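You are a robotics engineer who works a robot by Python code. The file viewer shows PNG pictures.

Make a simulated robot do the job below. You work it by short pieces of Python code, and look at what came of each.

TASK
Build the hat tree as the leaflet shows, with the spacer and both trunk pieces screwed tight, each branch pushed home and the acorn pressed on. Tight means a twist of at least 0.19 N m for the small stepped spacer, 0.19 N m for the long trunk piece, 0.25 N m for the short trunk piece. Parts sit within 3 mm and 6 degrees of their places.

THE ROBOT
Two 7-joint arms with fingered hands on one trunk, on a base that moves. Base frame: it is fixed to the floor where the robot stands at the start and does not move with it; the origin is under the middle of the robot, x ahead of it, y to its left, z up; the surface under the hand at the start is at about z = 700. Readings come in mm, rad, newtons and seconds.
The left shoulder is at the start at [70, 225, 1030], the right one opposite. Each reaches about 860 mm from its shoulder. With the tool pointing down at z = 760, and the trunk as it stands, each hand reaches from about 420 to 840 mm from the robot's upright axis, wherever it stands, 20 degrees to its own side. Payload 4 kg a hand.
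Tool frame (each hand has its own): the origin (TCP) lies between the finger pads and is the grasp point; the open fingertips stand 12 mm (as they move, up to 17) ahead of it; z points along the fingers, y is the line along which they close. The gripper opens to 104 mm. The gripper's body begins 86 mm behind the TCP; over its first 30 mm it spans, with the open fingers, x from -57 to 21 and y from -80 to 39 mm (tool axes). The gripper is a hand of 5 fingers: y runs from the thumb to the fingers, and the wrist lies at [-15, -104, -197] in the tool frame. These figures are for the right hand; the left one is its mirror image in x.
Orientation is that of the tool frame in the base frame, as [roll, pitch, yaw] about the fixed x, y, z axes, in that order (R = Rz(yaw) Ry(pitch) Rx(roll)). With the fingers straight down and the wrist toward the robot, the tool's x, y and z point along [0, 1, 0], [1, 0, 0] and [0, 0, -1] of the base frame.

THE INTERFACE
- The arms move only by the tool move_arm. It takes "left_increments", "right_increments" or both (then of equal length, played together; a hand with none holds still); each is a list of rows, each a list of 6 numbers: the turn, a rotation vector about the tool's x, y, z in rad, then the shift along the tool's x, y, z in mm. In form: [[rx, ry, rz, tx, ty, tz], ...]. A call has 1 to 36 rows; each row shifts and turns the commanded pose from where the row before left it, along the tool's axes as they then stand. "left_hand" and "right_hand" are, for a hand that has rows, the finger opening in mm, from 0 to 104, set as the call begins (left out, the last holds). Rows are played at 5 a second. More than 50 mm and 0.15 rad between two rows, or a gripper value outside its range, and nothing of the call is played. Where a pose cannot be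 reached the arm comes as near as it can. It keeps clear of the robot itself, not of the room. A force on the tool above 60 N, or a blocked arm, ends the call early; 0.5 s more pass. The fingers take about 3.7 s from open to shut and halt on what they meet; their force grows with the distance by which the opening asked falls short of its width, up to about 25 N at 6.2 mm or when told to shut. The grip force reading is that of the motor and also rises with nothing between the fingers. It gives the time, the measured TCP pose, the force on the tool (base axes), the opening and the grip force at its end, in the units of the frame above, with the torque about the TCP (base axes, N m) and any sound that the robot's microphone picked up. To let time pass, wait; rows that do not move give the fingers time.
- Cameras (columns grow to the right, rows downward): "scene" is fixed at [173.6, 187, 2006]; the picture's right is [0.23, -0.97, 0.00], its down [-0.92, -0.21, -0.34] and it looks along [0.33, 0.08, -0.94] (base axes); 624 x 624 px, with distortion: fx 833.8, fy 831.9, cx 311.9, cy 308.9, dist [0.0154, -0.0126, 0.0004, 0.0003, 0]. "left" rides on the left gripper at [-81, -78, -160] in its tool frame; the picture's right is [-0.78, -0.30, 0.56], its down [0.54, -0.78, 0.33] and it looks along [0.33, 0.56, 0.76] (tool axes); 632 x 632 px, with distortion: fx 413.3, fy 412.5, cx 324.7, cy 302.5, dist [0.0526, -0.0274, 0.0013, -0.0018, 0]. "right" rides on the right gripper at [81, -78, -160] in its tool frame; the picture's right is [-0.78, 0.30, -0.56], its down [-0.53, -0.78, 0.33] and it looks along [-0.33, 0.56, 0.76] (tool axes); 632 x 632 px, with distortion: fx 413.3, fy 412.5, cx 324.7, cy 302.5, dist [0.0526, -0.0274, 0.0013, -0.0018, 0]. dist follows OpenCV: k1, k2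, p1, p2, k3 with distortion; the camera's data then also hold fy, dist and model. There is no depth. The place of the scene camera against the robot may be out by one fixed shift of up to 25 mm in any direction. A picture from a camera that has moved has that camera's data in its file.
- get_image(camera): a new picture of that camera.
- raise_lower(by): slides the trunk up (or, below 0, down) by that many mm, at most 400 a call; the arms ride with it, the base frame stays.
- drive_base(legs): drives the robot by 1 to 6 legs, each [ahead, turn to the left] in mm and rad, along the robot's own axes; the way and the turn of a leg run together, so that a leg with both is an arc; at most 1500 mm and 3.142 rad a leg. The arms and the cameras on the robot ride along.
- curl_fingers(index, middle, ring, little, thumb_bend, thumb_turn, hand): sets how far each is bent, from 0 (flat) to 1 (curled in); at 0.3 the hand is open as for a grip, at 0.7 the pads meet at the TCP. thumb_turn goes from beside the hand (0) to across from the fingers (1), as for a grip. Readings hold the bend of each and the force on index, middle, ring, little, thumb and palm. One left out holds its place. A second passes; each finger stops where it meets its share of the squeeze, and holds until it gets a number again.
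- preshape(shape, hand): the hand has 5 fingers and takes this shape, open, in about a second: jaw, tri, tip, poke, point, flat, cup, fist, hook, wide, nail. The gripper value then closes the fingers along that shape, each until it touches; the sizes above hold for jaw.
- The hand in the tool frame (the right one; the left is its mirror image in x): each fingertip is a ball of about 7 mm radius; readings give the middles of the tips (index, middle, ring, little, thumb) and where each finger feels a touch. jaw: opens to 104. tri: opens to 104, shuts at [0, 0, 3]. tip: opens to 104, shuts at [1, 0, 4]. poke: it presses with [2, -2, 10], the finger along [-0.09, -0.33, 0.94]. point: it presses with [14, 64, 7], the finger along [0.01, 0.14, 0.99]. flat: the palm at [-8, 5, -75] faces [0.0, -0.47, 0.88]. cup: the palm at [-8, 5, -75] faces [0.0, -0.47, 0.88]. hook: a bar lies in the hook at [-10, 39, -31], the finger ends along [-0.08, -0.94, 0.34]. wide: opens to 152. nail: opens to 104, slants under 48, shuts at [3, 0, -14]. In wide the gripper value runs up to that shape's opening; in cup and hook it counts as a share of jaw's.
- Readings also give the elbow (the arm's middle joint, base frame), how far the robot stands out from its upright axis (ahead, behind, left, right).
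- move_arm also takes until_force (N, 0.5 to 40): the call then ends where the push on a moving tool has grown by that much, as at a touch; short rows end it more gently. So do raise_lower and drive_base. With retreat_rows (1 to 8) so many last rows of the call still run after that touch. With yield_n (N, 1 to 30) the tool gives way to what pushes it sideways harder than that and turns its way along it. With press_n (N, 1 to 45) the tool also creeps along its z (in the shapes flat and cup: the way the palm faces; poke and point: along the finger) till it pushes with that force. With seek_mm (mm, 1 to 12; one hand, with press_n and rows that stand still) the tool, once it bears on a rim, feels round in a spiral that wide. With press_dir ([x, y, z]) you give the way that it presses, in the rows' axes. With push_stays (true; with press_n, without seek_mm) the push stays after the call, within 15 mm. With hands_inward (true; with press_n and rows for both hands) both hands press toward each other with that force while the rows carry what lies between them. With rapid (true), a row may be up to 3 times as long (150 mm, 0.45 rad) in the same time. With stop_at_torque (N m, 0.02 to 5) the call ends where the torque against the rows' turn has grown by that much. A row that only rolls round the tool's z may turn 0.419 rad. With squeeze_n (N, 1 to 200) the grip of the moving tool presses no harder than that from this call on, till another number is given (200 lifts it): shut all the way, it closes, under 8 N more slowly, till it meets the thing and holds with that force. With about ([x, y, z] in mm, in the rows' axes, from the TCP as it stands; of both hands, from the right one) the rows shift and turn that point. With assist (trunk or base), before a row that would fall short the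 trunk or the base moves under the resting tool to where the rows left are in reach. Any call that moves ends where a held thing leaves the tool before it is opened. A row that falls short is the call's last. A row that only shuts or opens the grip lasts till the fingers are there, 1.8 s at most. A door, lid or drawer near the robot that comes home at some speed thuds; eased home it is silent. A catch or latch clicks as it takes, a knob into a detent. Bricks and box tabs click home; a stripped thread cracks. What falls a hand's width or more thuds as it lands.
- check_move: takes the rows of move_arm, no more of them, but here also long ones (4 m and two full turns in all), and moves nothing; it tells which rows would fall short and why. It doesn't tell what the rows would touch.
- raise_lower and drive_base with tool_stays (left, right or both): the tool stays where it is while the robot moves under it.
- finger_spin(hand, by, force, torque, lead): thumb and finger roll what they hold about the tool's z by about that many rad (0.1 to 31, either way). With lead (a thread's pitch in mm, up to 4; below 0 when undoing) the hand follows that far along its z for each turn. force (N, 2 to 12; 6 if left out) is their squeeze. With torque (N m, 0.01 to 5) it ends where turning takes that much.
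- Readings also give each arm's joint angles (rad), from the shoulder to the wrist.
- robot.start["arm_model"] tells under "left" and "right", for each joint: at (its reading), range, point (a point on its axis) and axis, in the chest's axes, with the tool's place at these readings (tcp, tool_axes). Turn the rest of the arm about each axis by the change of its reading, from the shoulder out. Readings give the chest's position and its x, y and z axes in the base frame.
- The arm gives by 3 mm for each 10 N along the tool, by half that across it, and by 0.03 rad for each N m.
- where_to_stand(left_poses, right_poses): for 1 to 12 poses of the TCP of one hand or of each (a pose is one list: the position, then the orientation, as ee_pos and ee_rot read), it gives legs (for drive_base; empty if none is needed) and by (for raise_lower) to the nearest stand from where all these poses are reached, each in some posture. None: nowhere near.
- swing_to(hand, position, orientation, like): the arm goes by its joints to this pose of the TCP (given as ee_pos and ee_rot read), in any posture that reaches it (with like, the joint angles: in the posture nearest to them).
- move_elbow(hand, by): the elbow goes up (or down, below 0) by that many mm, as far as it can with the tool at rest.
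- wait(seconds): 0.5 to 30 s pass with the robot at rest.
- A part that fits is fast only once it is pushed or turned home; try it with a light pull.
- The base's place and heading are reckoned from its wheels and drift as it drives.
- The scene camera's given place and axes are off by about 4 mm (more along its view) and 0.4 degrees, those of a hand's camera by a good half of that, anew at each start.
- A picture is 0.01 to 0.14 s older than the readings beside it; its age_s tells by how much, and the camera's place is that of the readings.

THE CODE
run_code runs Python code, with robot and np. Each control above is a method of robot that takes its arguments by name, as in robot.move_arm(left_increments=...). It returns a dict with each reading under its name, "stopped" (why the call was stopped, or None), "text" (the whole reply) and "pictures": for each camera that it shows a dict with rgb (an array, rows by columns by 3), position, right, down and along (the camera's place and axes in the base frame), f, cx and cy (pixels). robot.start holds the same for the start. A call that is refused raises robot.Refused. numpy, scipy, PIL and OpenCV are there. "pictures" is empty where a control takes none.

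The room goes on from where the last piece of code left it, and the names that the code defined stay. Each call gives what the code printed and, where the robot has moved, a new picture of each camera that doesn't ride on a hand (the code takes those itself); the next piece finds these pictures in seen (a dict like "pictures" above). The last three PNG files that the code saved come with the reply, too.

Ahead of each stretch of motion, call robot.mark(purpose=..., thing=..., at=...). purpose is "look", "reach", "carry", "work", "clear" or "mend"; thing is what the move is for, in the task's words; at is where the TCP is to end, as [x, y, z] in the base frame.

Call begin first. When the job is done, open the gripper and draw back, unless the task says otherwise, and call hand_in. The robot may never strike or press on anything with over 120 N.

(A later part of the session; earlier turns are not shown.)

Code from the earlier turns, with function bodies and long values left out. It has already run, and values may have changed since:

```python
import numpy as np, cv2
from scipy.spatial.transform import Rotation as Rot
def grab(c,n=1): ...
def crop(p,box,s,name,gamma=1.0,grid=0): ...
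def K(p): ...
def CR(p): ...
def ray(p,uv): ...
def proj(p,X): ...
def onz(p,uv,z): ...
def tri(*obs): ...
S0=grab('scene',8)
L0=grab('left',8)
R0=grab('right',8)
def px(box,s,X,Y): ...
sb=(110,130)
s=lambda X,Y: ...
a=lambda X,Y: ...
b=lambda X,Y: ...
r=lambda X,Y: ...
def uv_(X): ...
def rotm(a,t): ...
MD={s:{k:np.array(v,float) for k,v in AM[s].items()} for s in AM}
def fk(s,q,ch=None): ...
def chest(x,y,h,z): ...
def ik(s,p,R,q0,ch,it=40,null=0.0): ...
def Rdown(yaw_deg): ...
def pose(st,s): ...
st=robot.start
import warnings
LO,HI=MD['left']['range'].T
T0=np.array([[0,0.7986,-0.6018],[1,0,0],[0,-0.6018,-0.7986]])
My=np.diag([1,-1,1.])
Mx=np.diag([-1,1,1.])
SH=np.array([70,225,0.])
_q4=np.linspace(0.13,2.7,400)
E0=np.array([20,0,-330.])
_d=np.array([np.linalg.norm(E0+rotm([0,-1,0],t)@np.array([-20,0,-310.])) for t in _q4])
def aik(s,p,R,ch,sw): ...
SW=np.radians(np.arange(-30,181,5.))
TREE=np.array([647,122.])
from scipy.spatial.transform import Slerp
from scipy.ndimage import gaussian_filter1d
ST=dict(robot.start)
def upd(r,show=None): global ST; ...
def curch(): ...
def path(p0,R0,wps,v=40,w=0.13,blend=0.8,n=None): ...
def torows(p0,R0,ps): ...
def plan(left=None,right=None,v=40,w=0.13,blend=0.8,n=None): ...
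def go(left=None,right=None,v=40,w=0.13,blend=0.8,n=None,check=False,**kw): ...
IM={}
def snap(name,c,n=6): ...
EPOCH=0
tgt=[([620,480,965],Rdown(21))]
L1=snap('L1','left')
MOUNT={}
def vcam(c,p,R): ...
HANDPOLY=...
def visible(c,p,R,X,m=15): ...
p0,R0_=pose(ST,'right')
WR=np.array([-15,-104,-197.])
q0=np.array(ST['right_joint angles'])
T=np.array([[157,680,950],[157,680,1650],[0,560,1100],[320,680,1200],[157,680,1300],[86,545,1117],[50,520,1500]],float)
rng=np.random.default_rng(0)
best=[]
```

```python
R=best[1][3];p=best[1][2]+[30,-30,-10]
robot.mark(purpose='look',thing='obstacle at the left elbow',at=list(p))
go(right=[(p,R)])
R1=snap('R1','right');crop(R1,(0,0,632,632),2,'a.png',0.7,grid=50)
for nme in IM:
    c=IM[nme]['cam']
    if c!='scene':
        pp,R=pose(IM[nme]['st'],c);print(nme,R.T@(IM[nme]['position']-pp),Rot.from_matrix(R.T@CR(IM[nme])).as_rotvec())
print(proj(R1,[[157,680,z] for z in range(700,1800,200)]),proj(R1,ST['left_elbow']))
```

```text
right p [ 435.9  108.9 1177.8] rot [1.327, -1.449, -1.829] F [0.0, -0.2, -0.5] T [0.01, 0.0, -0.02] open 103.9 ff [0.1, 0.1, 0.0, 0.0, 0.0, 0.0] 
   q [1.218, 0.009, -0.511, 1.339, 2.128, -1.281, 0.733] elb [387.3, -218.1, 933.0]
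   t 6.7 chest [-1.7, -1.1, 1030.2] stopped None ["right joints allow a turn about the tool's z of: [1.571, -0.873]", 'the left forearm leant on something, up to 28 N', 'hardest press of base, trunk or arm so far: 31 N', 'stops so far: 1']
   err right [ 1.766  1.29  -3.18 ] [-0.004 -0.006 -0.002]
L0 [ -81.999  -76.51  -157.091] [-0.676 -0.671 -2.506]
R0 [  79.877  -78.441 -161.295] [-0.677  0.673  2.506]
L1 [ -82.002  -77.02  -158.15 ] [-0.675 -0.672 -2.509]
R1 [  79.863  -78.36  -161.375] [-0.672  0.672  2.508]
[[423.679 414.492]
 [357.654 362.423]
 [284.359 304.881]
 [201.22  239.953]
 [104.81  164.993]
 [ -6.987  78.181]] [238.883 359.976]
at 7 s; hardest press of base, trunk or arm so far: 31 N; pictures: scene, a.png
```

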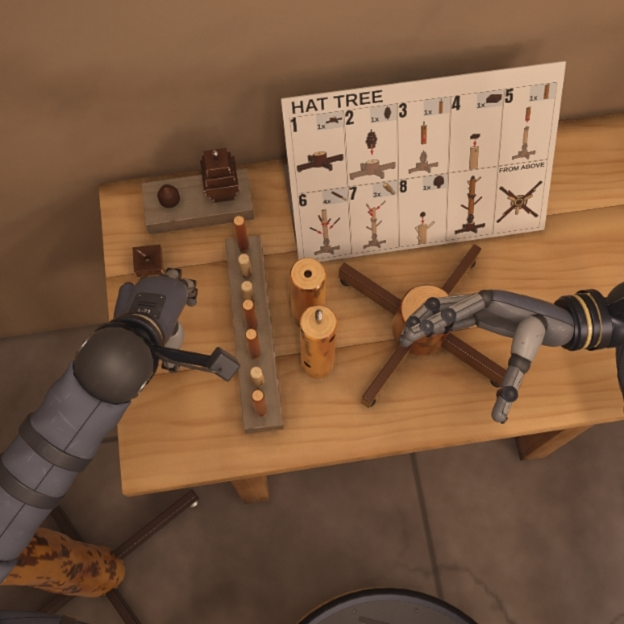

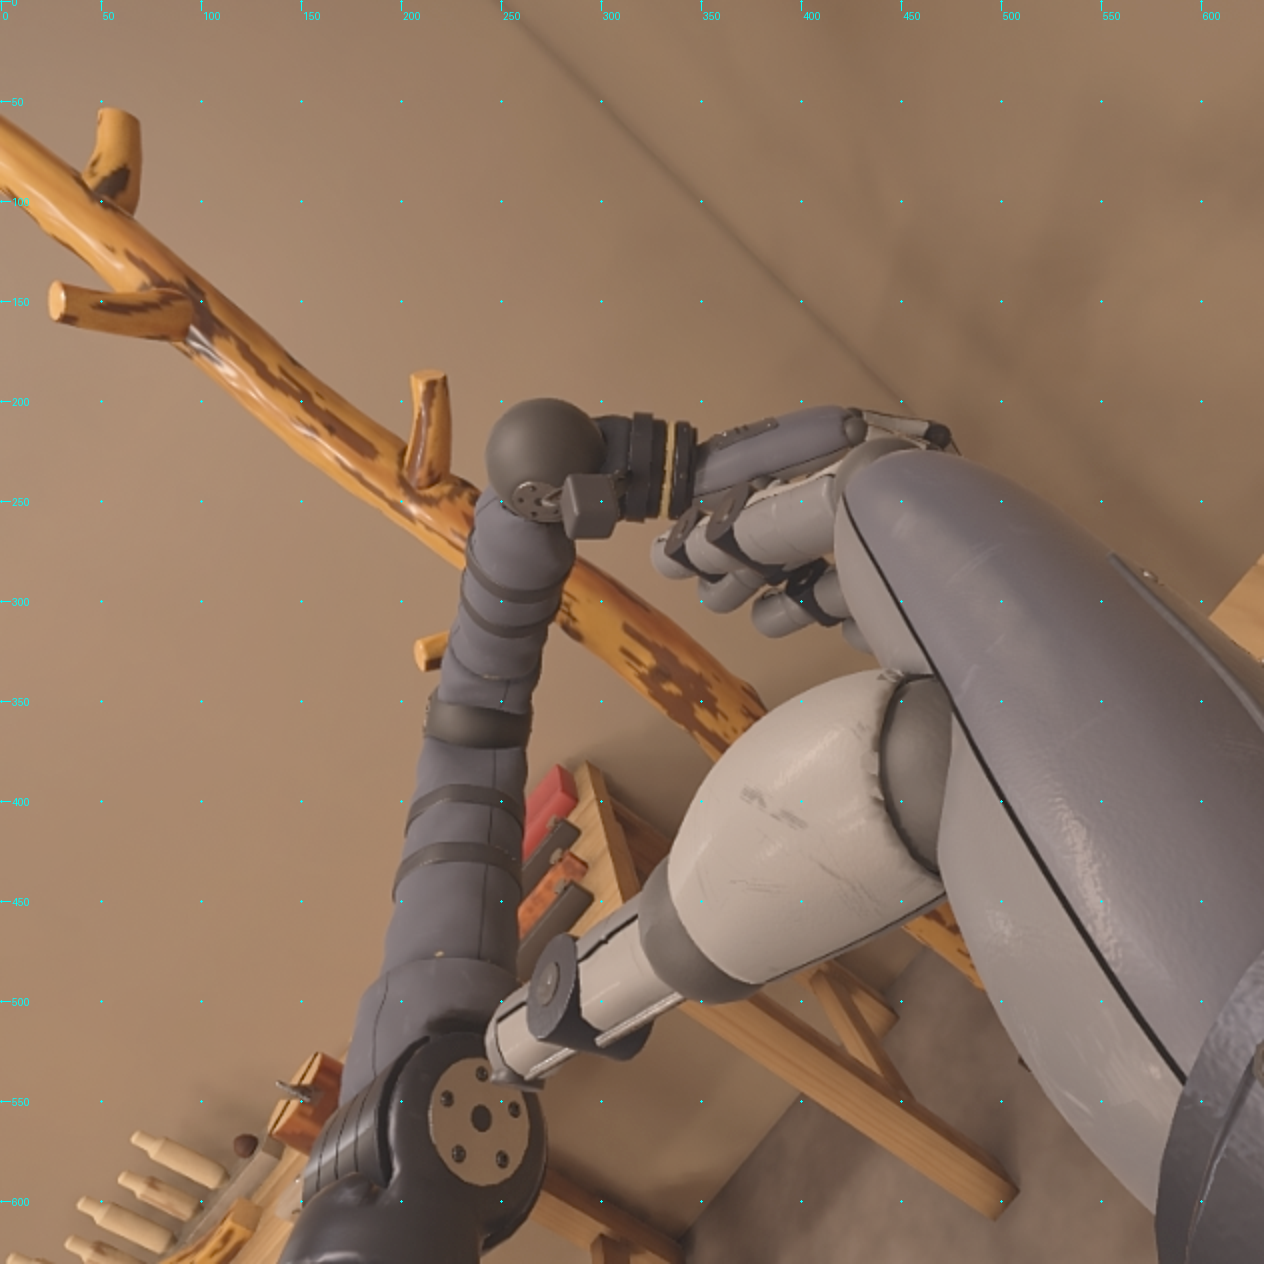

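```python
crop(R1,(170,170,400,400),5,'a.png',0.8,grid=20)
def segd(a,b,c,d):
    t=np.linspace(0,1,40)[:,None];A=a+(b-a)*t;u=d-c
    s=np.clip((A-c)@u/(u@u+1e-9),0,1)[:,None];return np.linalg.norm(A-c-s*u,axis=1).min()
o,d=ray(R1,(210,326));q0=np.array(ST['left_joint angles']);ch=curch()
_,_,pts,_=fk('left',q0,ch)
stubs=[]
for t in (560,600,640,680,720):
    X=o+d*t;b0=np.array([157,680,1100.]);print(t,X,np.linalg.norm(X-b0),segd(pts[3],pts[5],X,b0));stubs.append((X,b0))
for tp,yaw in (([620,480,965],21),([600,420,990],0),([620,440,930],10)):
  for sw in (20,40,60):
    Q,E,W,M,_=aik('left',np.array(tp,float),Rdown(yaw),ch,np.radians(sw));q1=Q[0,0]
    print(tp,sw,q1,E[0],M[0,0])
    out=[]
    for u in (0,.05,.1,.2,.3,.4,.5,.7,1):
        p,R,pts,_=fk('left',q0+(q1-q0)*u,ch)
        out.append([segd(pts[3],pts[5],*stubs[1]),segd(pts[3],pts[5],*stubs[2]),segd(pts[3],pts[5],np.array([157,680,0.]),np.array([157,680,1800.])),*pts[3],*p])
    print(np.round(np.array(out).T).astype(int))
```

```text
560 [ 209.225  406.212 1205.614] 298.06318611794444 11.873189367544098
600 [ 185.783  438.513 1202.937] 264.08429035627813 20.94391462795705
640 [ 162.342  470.814 1200.259] 232.0331051966025 31.636090615743306
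680 [ 138.901  503.115 1197.582] 202.82556890435734 44.09965982306008
720 [ 115.46   535.415 1194.904] 177.86809971317186 58.3926837536638
[620, 480, 965] 20 [ 1.126  0.757 -0.223  1.362  0.564 -1.78   0.267] [296.13  447.36  944.212] 0.22711102232270663
[[  21   27   34   51   72   97  124  183  253]
 [  32   38   45   61   82  106  134  193  269]
 [ 155  151  147  139  133  133  139  171  271]
 [  84   81   80   83   94  112  135  196  296]
 [ 543  547  550  553  553  549  540  513  447]
 [1115 1099 1082 1049 1017  988  964  935  945]
 [ 458  461  463  467  475  485  501  544  620]
 [ 430  452  473  509  536  555  563  552  480]
 [1022 1023 1022 1015 1002  986  970  947  965]]
[620, 480, 965] 40 [ 1.255  0.952 -0.598  1.362  0.855 -1.633  0.44 ] [264.157 486.233 984.532] 0.37442593010585856
[[  21   26   32   47   65   87  111  158  203]
 [  32   37   43   57   75   96  119  167  215]
 [ 155  151  148  140  134  131  134  151  222]
 [  84   81   79   80   89  103  123  175  264]
 [ 543  546  549  553  554  552  547  530  486]
 [1115 1102 1088 1060 1034 1010  991  969  985]
 [ 458  460  462  466  474  486  502  545  620]
 [ 430  450  468  500  523  537  543  532  480]
 [1022 1021 1018 1007  993  977  962  942  965]]
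[620, 480, 965] 60 [ 1.567  1.09  -1.143  1.362  1.118 -1.444  0.564] [ 236.904  508.157 1038.713] 0.5627744462639759
[[  21   25   31   45   63   83  103  135  139]
 [  32   36   41   55   72   91  110  142  150]
 [ 155  152  149  141  134  131  132  141  190]
 [  84   79   77   76   83   97  115  164  237]
 [ 543  546  548  552  554  553  550  539  508]
 [1115 1104 1092 1067 1045 1026 1011 1001 1039]
 [ 458  459  461  466  475  488  506  551  620]
 [ 430  448  465  492  511  520  522  508  480]
 [1022 1018 1013  999  981  963  948  931  965]]
[600, 420, 990] 20 [ 1.145  0.763 -0.223  1.47   0.81  -1.843  0.094] [296.517 448.838 949.219] 0.1637379469157756
[[  21   27   34   51   71   95  122  177  242]
 [  32   38   45   62   82  105  132  188  261]
 [ 155  151  147  140  135  135  140  171  270]
 [  84   81   80   83   94  112  136  196  296]
 [ 543  547  550  553  553  549  541  514  449]
 [1115 1099 1082 1049 1018  989  966  937  950]
 [ 458  458  459  461  467  477  492  533  600]
 [ 430  448  465  493  513  523  525  502  420]
 [1022 1022 1020 1013 1001  987  975  961  990]]
[600, 420, 990] 40 [ 1.284  0.971 -0.596  1.47   1.089 -1.648  0.235] [260.578 490.024 991.778] 0.35945473118795235
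[[  21   26   32   46   64   84  106  150  193]
 [  32   37   43   57   74   94  115  160  205]
 [ 155  152  148  141  136  133  135  149  216]
 [  84   80   78   80   88  102  122  173  260]
 [ 543  546  549  553  554  552  548  532  490]
 [1115 1102 1088 1061 1036 1013  994  973  992]
 [ 458  458  459  461  468  479  494  534  600]
 [ 430  446  461  485  500  507  507  485  420]
 [1022 1020 1017 1008  995  982  971  960  990]]
[600, 420, 990] 60 [ 1.633  1.117 -1.165  1.47   1.34  -1.422  0.319] [ 228.531  512.49  1048.939] 0.5847485476479692
[[  21   25   30   43   60   78   97  126  126]
 [  32   36   41   54   69   87  105  134  137]
 [ 155  152  149  143  137  133  133  140  182]
 [  84   79   76   75   82   95  113  160  228]
 [ 543  546  548  552  554  553  551  540  512]
 [1115 1104 1092 1069 1047 1029 1015 1007 1049]
 [ 458  458  458  462  469  482  499  540  600]
 [ 430  445  458  478  489  492  487  463  420]
 [1022 1018 1014 1001  987  973  961  954  990]]
[620, 440, 930] 20 [ 1.     0.712 -0.156  1.459  0.628 -1.751  0.167] [290.977 437.388 911.663] 0.2561632976685575
[[  21   28   36   56   79  106  135  197  276]
 [  32   39   47   66   89  115  144  208  293]
 [ 155  151  147  139  135  135  142  175  277]
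 [  84   82   81   84   95  112  134  192  291]
 [ 543  547  550  554  553  548  538  508  437]
 [1115 1098 1080 1046 1012  981  955  917  912]
 [ 458  460  462  467  475  486  502  544  620]
 [ 430  450  468  499  522  536  541  523  440]
 [1022 1021 1018 1007  992  973  955  926  930]]
[620, 440, 930] 40 [ 1.106  0.926 -0.502  1.459  0.9   -1.585  0.34 ] [260.512 481.884 954.42 ] 0.42179560815980865
[[  21   27   34   51   71   94  119  170  227]
 [  32   38   45   61   81  103  128  179  238]
 [ 155  151  148  141  135  133  136  152  224]
 [  84   81   80   81   89  103  122  172  260]
 [ 543  546  549  553  554  551  547  528  482]
 [1115 1101 1087 1058 1031 1006  984  955  955]
 [ 458  460  462  467  475  487  502  545  620]
 [ 430  447  464  490  509  520  523  505  440]
 [1022 1019 1014 1001  985  967  950  924  930]]
[620, 440, 930] 60 [ 1.397  1.09  -1.017  1.459  1.144 -1.381  0.465] [ 235.138  508.743 1012.481] 0.6258416942445209
[[  21   26   32   47   66   86  107  143  161]
 [  32   37   43   57   75   94  115  150  170]
 [ 155  152  149  142  136  133  133  141  188]
 [  84   80   78   78   84   96  113  159  235]
 [ 543  546  548  552  554  553  550  539  508]
 [1115 1104 1092 1068 1045 1025 1008  991 1013]
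 [ 458  459  461  466  475  488  506  549  620]
 [ 430  446  461  484  499  506  505  486  440]
 [1022 1017 1011  995  977  958  940  918  930]]
at 7 s; hardest press of base, trunk or arm so far: 31 N; pictures: a.png
```

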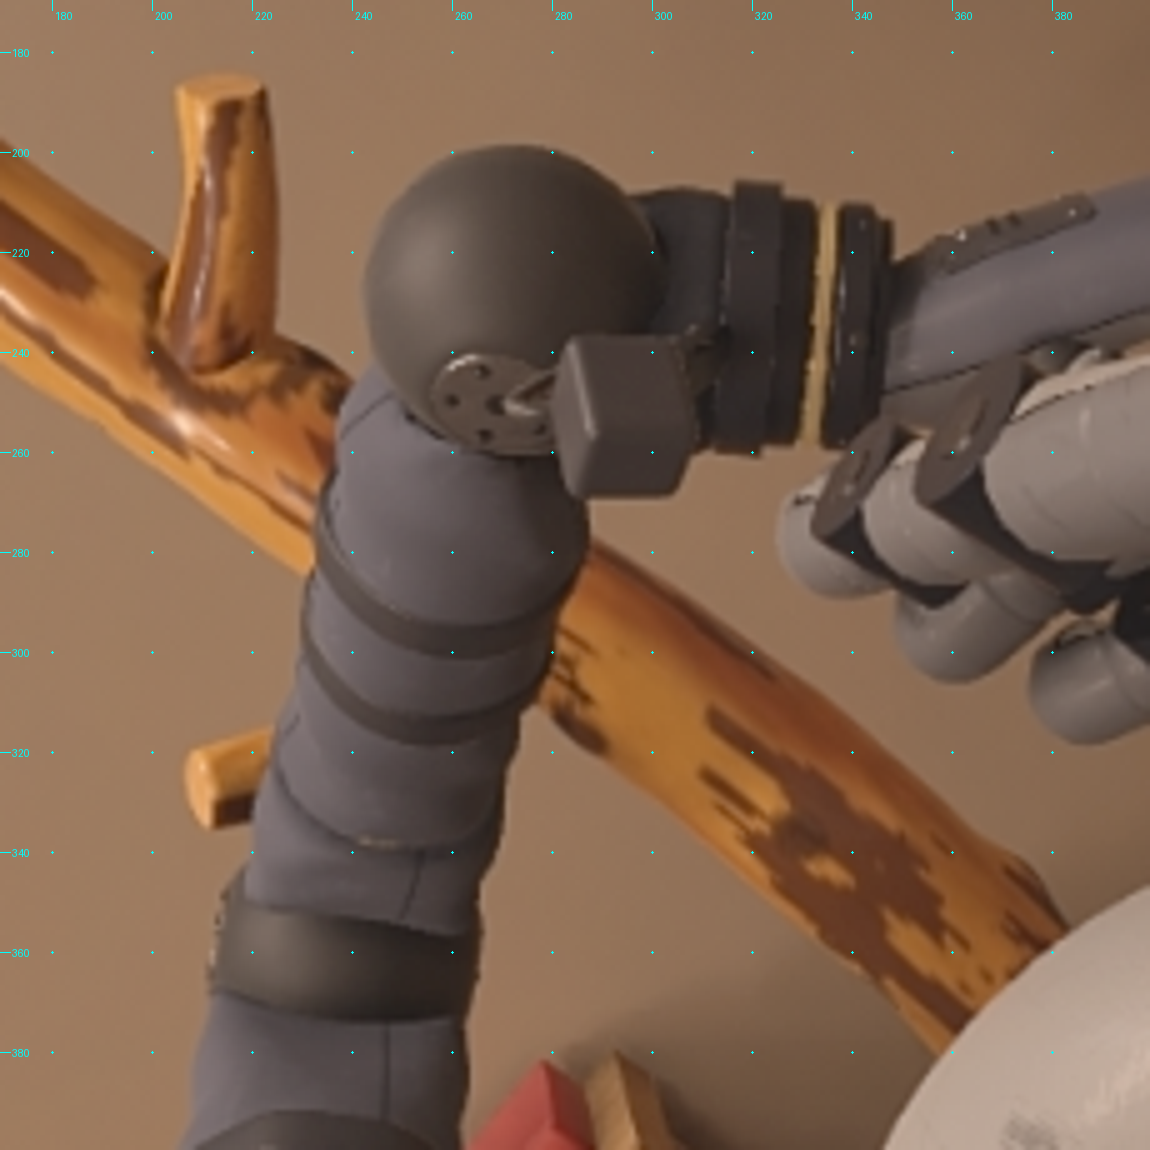

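```python
robot.mark(purpose='mend',thing='left forearm off the floor hat stand',at=list(ST['left_ee_pos']))
r=upd(robot.move_elbow(hand='left',by=-130),'left')
if r['stopped'] is None and ST['left_elbow'][2]<1020:
    robot.mark(purpose='reach',thing='small stepped spacer',at=[793,490,832])
    upd(robot.drive_base(legs=[[125,-0.22]]),'both');print(ST['robot x, y, heading'])
    EPOCH=1
    L2=snap('L2','left');R2=snap('R2','right');S2=snap('S2','scene')
    crop(L2,(0,0,632,632),2,'a.png',0.7,grid=50);crop(R2,(0,0,632,632),2,'b.png',0.7,grid=50)
```

```text
left p [ 459.   431.5 1019.4] rot [-3.129, 0.007, 1.704] F [-0.4, -0.7, -0.3] T [0.01, -0.01, 0.01] open 69.9 ff [0.1, 0.0, 0.1, 0.1, 0.1, 0.1] 
   q [-1.061, 1.681, 1.653, 1.911, 1.48, -1.573, 0.564] elb [119.1, 549.9, 1058.8]
   t 8.9 chest [-0.1, 0.1, 1029.5] stopped None ['left hand out of reach, approached as far as the arm can: row 1', 'the left forearm leant on something, up to 26 N', 'hardest press of base, trunk or arm so far: 31 N', 'stops so far: 1']
at 9 s; hardest press of base, trunk or arm so far: 31 N; pictures: scene
```

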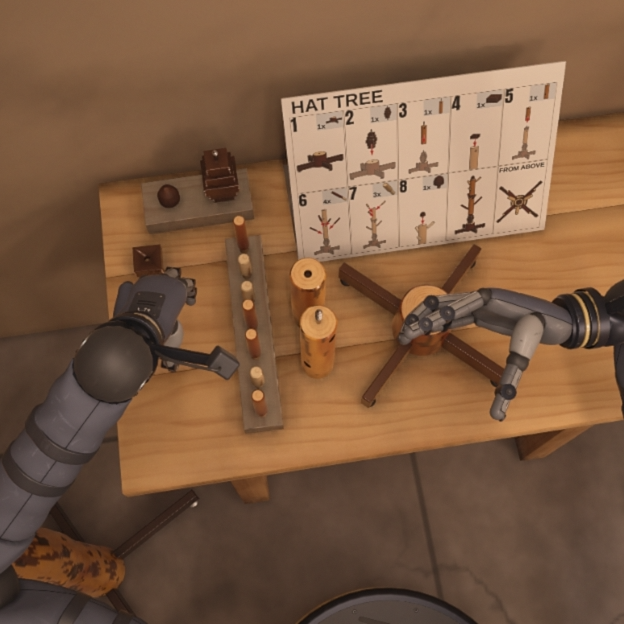

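```python
q0=np.array(ST['left_joint angles']);ch=curch()
LOG=(np.array([157,680,0.]),np.array([157,680,1800.]));STUB=stubs[4]
for tp,yaw in (([560,470,1000],25),([600,440,990],15),([560,500,950],30)):
  for sw in (10,30):
    Q,E,W,M,_=aik('left',np.array(tp,float),Rdown(yaw),ch,np.radians(sw));q1=Q[0,0]
    print(tp,sw,q1,E[0],M[0,0])
    out=[]
    for u in (0,.1,.2,.3,.4,.5,.7,.85,1):
        p,R,pts,_=fk('left',q0+(q1-q0)*u,ch)
        out.append([segd(pts[3],pts[5],*STUB),segd(pts[3],pts[5],*LOG),*pts[3],*p])
    print(np.round(np.array(out).T).astype(int))
```

```text
[560, 470, 1000] 10 [ 1.085  0.718 -0.041  1.599  0.454 -2.047  0.278] [299.359 441.694 930.802] -0.039972369664238894
[[  98   90   86   88   99  120  190  252  301]
 [ 135  140  138  130  122  124  164  214  278]
 [ 118   89   69   61   66   85  158  230  299]
 [ 551  555  555  553  547  538  509  478  442]
 [1058 1045 1020  989  955  924  885  890  931]
 [ 459  439  416  396  387  392  446  507  560]
 [ 431  497  552  592  615  622  589  536  470]
 [1021 1029 1023 1005  978  949  916  935 1000]]
[560, 470, 1000] 30 [ 1.154  0.956 -0.345  1.599  0.78  -1.898  0.506] [256.531 490.831 967.376] 0.10941329489678808
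[[  98   92   90   94  105  123  176  217  243]
 [ 135  140  139  134  129  129  148  173  214]
 [ 118   95   79   72   75   89  145  201  256]
 [ 551  554  555  555  552  547  531  513  491]
 [1058 1049 1032 1009  984  960  930  935  968]
 [ 459  445  430  419  416  423  468  516  560]
 [ 431  482  525  557  575  581  557  517  470]
 [1021 1025 1018 1004  984  963  939  953 1000]]
[600, 440, 990] 10 [ 1.122  0.637 -0.076  1.494  0.478 -1.955  0.163] [318.375 420.197 932.016] 0.05200048071251162
[[  98   89   85   87  100  125  209  279  329]
 [ 135  140  135  124  115  118  173  235  306]
 [ 118   87   66   58   65   88  169  247  318]
 [ 551  555  555  552  544  533  498  463  420]
 [1058 1043 1016  982  945  911  873  884  932]
 [ 459  440  416  397  390  401  469  540  600]
 [ 431  502  560  601  624  627  583  518  440]
 [1021 1029 1020  997  964  930  892  916  990]]
[600, 440, 990] 30 [ 1.194  0.861 -0.388  1.494  0.792 -1.81   0.369] [282.125 470.371 965.418] 0.19702450003277594
[[  98   91   90   95  108  131  197  244  270]
 [ 135  140  137  129  124  126  156  193  244]
 [ 118   93   76   69   74   92  158  222  282]
 [ 551  554  555  554  550  544  522  499  470]
 [1058 1047 1027 1000  971  945  914  924  966]
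 [ 459  445  430  420  419  431  490  549  600]
 [ 431  487  534  567  586  588  551  499  440]
 [1021 1024 1015  996  970  943  915  934  990]]
[560, 500, 950] 10 [ 0.925  0.719  0.053  1.61   0.384 -1.958  0.287] [279.625 443.33  896.462] 0.04930078868072263
[[  98   91   87   89   99  118  187  251  307]
 [ 135  140  138  130  122  121  157  207  267]
 [ 118   89   69   59   61   76  140  209  279]
 [ 551  555  555  553  547  538  509  480  443]
 [1058 1044 1021  990  956  924  877  871  897]
 [ 459  441  419  399  388  390  437  498  560]
 [ 431  498  554  597  624  635  612  564  500]
 [1021 1028 1022 1003  975  944  898  902  950]]
[560, 500, 950] 30 [ 0.956  0.962 -0.22   1.61   0.693 -1.825  0.521] [238.195 493.318 934.412] 0.18243712281651714
[[  98   92   91   95  105  123  175  220  254]
 [ 135  139  139  134  129  128  145  167  204]
 [ 118   96   79   71   71   81  129  181  238]
 [ 551  554  555  555  552  548  532  515  493]
 [1058 1049 1032 1010  985  960  923  917  935]
 [ 459  447  434  422  417  422  461  509  560]
 [ 431  483  527  562  584  595  580  546  500]
 [1021 1023 1016 1000  979  955  919  919  950]]
at 9 s; hardest press of base, trunk or arm so far: 31 N; pictures: none, as the robot has not moved
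```

```python
def eul(R): return [float(x) for x in Rot.from_matrix(R).as_euler('xyz')]
def swing(s,p,R,swd,br=0):
    Q,E,W,M,_=aik(s,np.array(p,float),R,curch(),np.radians(swd))
    return upd(robot.swing_to(hand=s,position=[float(x) for x in p],orientation=eul(R),like=[float(x) for x in Q[0,br]]),s)
robot.mark(purpose='reach',thing='small stepped spacer',at=[793,490,832])
r=swing('left',[570,470,990],Rdown(25),33)
if r['stopped'] is None and ST['left_elbow'][0]>220:
    upd(robot.drive_base(legs=[[125,-0.2]]),'both');print(ST['robot x, y, heading'])
    EPOCH=1
    L2=snap('L2','left');R2=snap('R2','right');S2=snap('S2','scene')
    crop(L2,(0,0,632,632),2,'a.png',0.7,grid=50);crop(R2,(0,0,632,632),2,'b.png',0.7,grid=50)
```

```text
left p [570.3 469.2 989.7] rot [-3.14, -0.001, 2.006] F [-0.5, 0.3, 0.5] T [-0.02, -0.02, 0.0] open 69.9 ff [0.1, 0.0, 0.1, 0.0, 0.1, 0.0] 
   q [1.267, 1.07, -0.614, 1.574, 0.935, -1.751, 0.604] elb [234.0, 510.7, 995.9]
   t 13.9 chest [-0.0, 0.2, 1029.9] stopped None ['hardest press of base, trunk or arm so far: 31 N', 'stops so far: 1']
left p [780.6 331.2 989.8] rot [-3.14, 0.002, 1.799] F [0.0, 0.4, -0.8] T [0.05, 0.0, 0.02] open 69.9 ff [0.1, 0.1, 0.0, 0.1, 0.1, 0.0] 
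   q [1.269, 1.068, -0.614, 1.573, 0.934, -1.751, 0.602] elb [460.8, 435.4, 993.5]
right p [ 578.5    8.  1176.6] rot [1.266, -1.446, -1.972] F [-0.4, -0.1, 0.6] T [0.02, 0.01, 0.03] open 103.9 ff [0.0, 0.0, 0.1, 0.0, 0.0, 0.0] 
   q [1.215, 0.007, -0.51, 1.342, 2.129, -1.274, 0.731] elb [460.2, -303.8, 931.6]
   t 15.8 chest [126.4, -12.7, 1029.9] stopped None ['hardest press of base, trunk or arm so far: 31 N', 'stops so far: 1']
[127.4, -14.3, -0.203]
at 16 s; hardest press of base, trunk or arm so far: 31 N; pictures: scene, a.png, b.png
```

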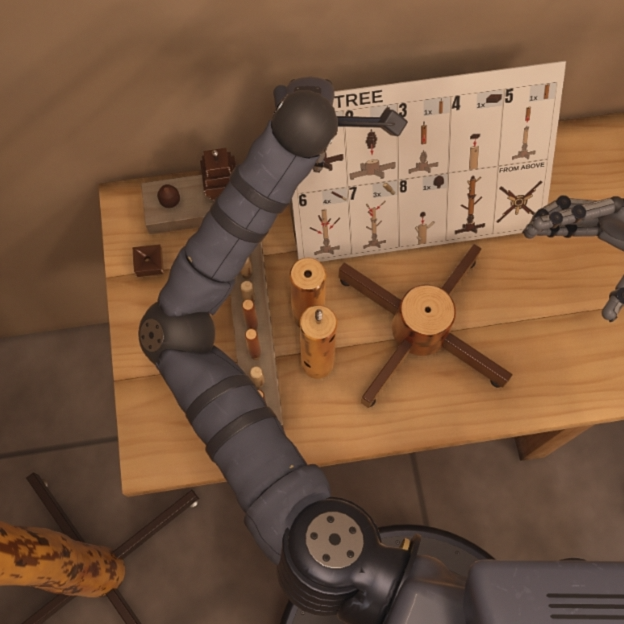

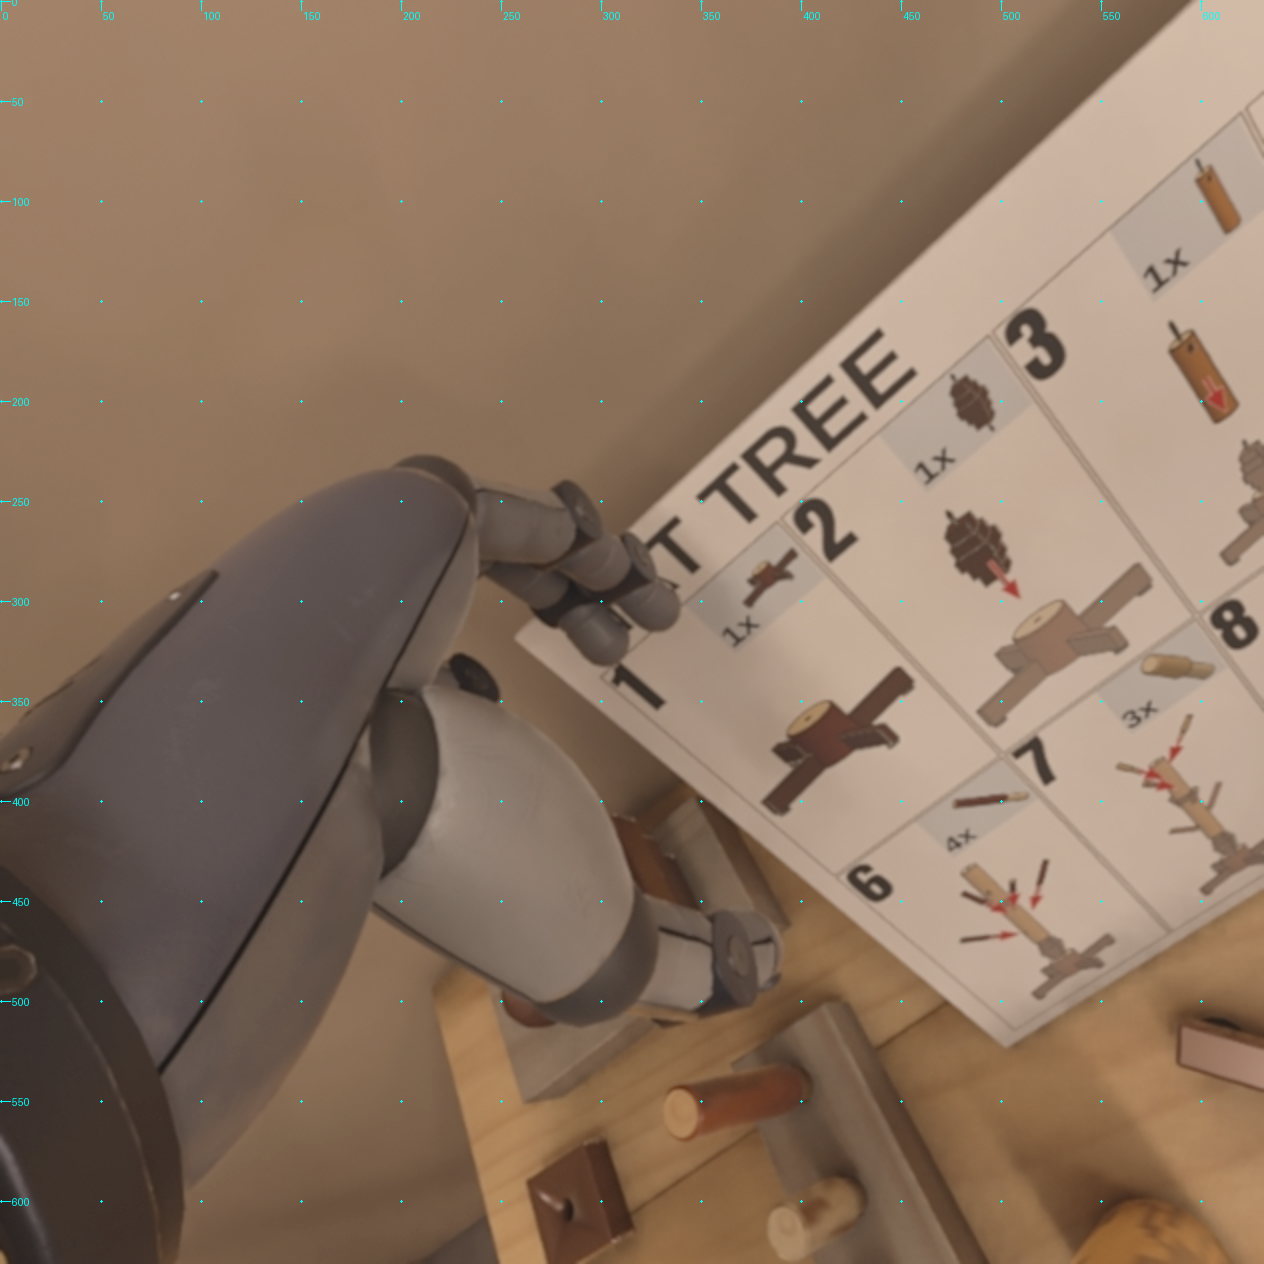

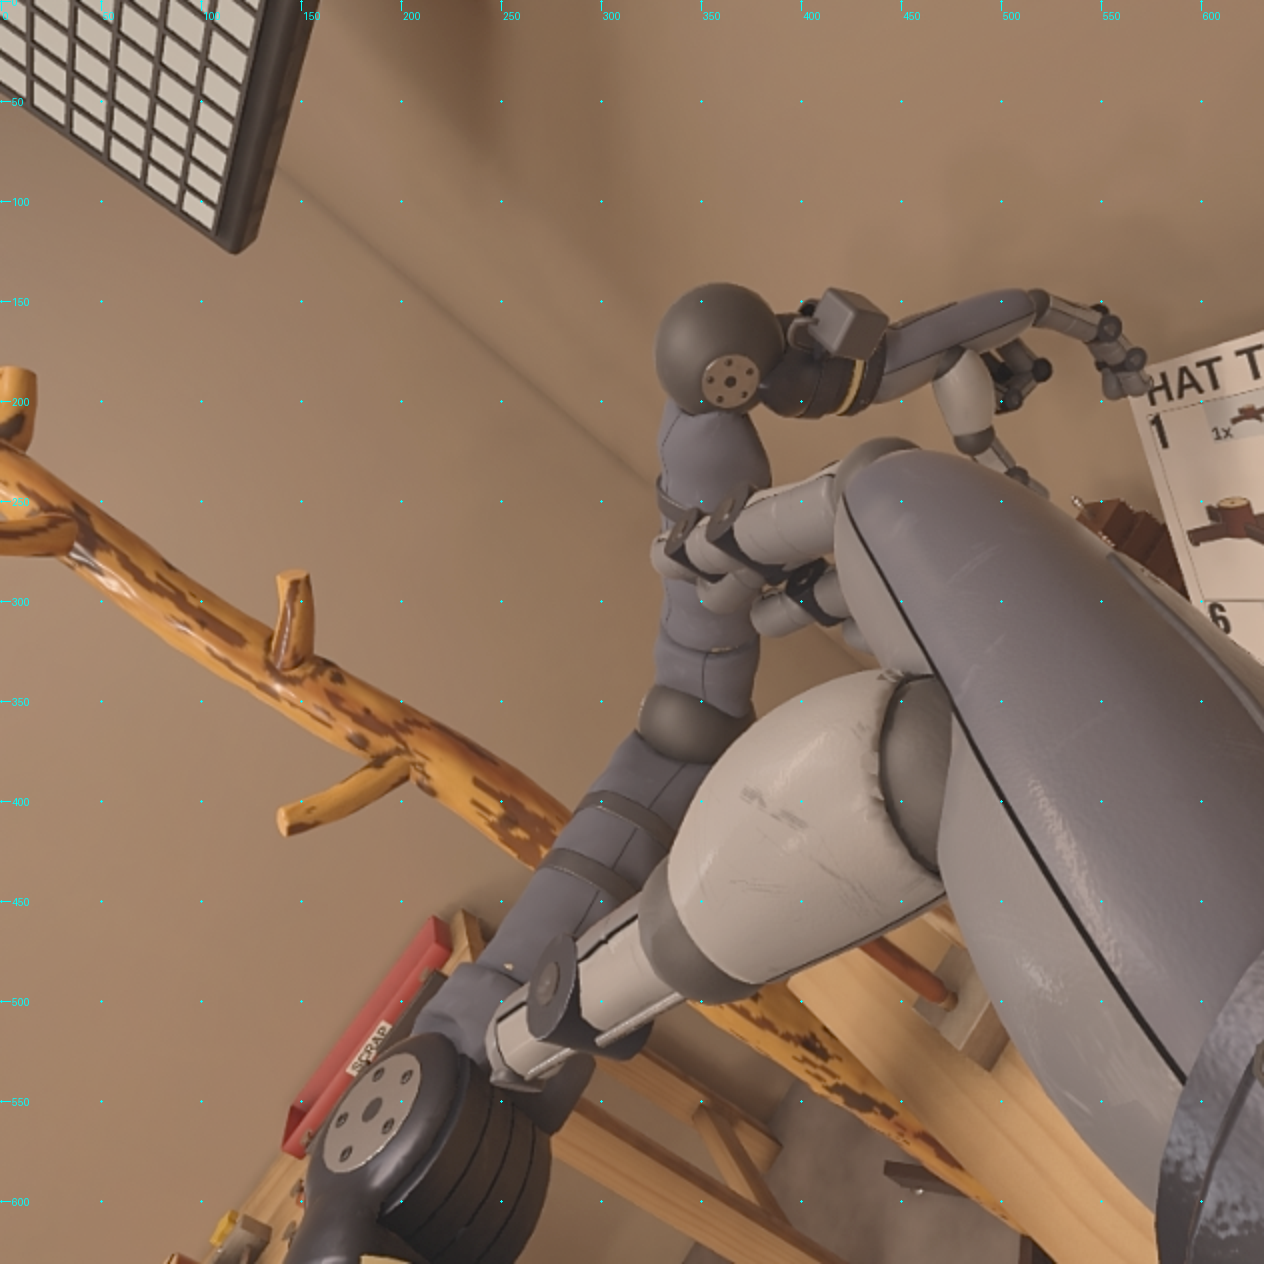

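```python
for k,(u,v) in {'A':((210,326),(141,411)),'B':((214,187),(146,287)),'C base':((95,157),(37,266)),'D':((58,56),(8,185))}.items(): print(k,tri((R1,u),(R2,v)))
for u in [(118,126),(160,0),(0,50)]:
    o,d=ray(R2,u)
    for t in (300,450,600,800,1000): X=o+t*d;print(u,t,X,uv_(X)[:2],proj(S2,X),proj(R1,X))
print('spacer tip',tri((R2,(537.5,250.5)),(L1,(300,161.5)),(L0,a(140,207))),tri((R2,(537.5,250.5)),(S2,px(sb,5,524,108))))
robot.mark(purpose='reach',thing='small stepped spacer',at=[793,490,832])
go(left=[([765,470,985],Rdown(20)),([785,487,900],Rdown(22))])
L3=snap('L3','left');R3=snap('R3','right');crop(L3,(0,0,632,632),2,'a.png',0.7,grid=50);crop(L3,(260,260,500,500),5,'b.png',0.6,grid=20)
```

```text
A (array([ 159.393,  473.487, 1198.157]), [2.0, 2.0])
B (array([ 270.846,  639.95 , 1331.663]), [0.4, 0.4])
C base (array([ 168.242,  657.853, 1511.491]), [1.1, 1.1])
D (array([ 242.388,  718.04 , 1652.125]), [1.0, 1.0])
(118, 126) 300 [ 589.745  113.259 1340.564] [592.58  -97.345] [494.324 155.255] [ 221.656 -336.124]
(118, 126) 450 [ 562.267  252.189 1389.996] [614.765  42.528] [340.07 121.08] [ 189.565 -159.884]
(118, 126) 600 [ 534.79   391.119 1439.428] [636.949 182.4  ] [165.109  82.112] [183.284 -88.967]
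(118, 126) 800 [ 498.153  576.358 1505.338] [666.529 368.897] [-109.343   20.767] [179.974 -46.665]
(118, 126) 1000 [ 461.517  761.598 1571.247] [696.109 555.393] [-442.183  -52.715] [178.348 -24.859]
(160, 0) 300 [ 659.831  111.846 1357.236] [ 657.867 -122.872] [511.415  80.892] [ 217.157 3401.949]
(160, 0) 450 [ 667.397  250.069 1415.004] [712.696   4.237] [369.392   3.662] [ 281.708 -342.774]
(160, 0) 600 [ 674.962  388.292 1472.772] [767.524 131.346] [210.161 -83.225] [ 254.673 -310.955]
(160, 0) 800 [ 685.05   572.59  1549.796] [840.629 300.825] [ -35.235 -217.144] [ 240.549 -254.625]
(160, 0) 1000 [ 695.137  756.887 1626.821] [913.733 470.303] [-323.955 -372.194] [ 233.857 -220.868]
(0, 50) 300 [ 586.975   87.394 1393.907] [ 581.049 -120.663] [537.279 131.691] [ 898.374 1836.431]
(0, 50) 450 [ 558.113  213.391 1470.011] [597.468   7.55 ] [392.215  77.484] [  27.213 -280.546]
(0, 50) 600 [ 529.25   339.387 1546.114] [613.888 135.763] [210.364   9.234] [  22.849 -223.553]
(0, 50) 800 [ 490.767  507.383 1647.586] [635.78  306.714] [-119.795 -114.964] [  30.855 -169.035]
(0, 50) 1000 [ 452.284  675.379 1749.057] [657.673 477.666] [-602.788 -291.047] [  36.561 -138.5  ]
spacer tip (array([794.922, 494.295, 868.662]), [1.4, 0.6, 0.8]) (array([792.345, 485.105, 874.586]), [1.2, 1.2])
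left p [786.  484.3 899.2] rot [-3.137, 0.0, 1.95] F [-0.7, 0.9, -0.5] T [-0.03, 0.0, 0.0] open 69.9 ff [0.0, 0.1, 0.0, 0.0, 0.0, 0.0] 
   q [0.963, 1.292, -0.546, 1.36, 1.004, -1.388, 0.483] elb [396.6, 484.1, 983.2]
   t 17.9 chest [126.9, -13.0, 1029.9] stopped None ["left joints allow a turn about the tool's z of: [1.396, -1.745]", 'hardest press of base, trunk or arm so far: 31 N', 'stops so far: 1']
   err left [ 1.  -2.7 -0.8] [-0.002  0.004 -0.005]
at 18 s; hardest press of base, trunk or arm so far: 31 N; pictures: scene, a.png, b.png
```

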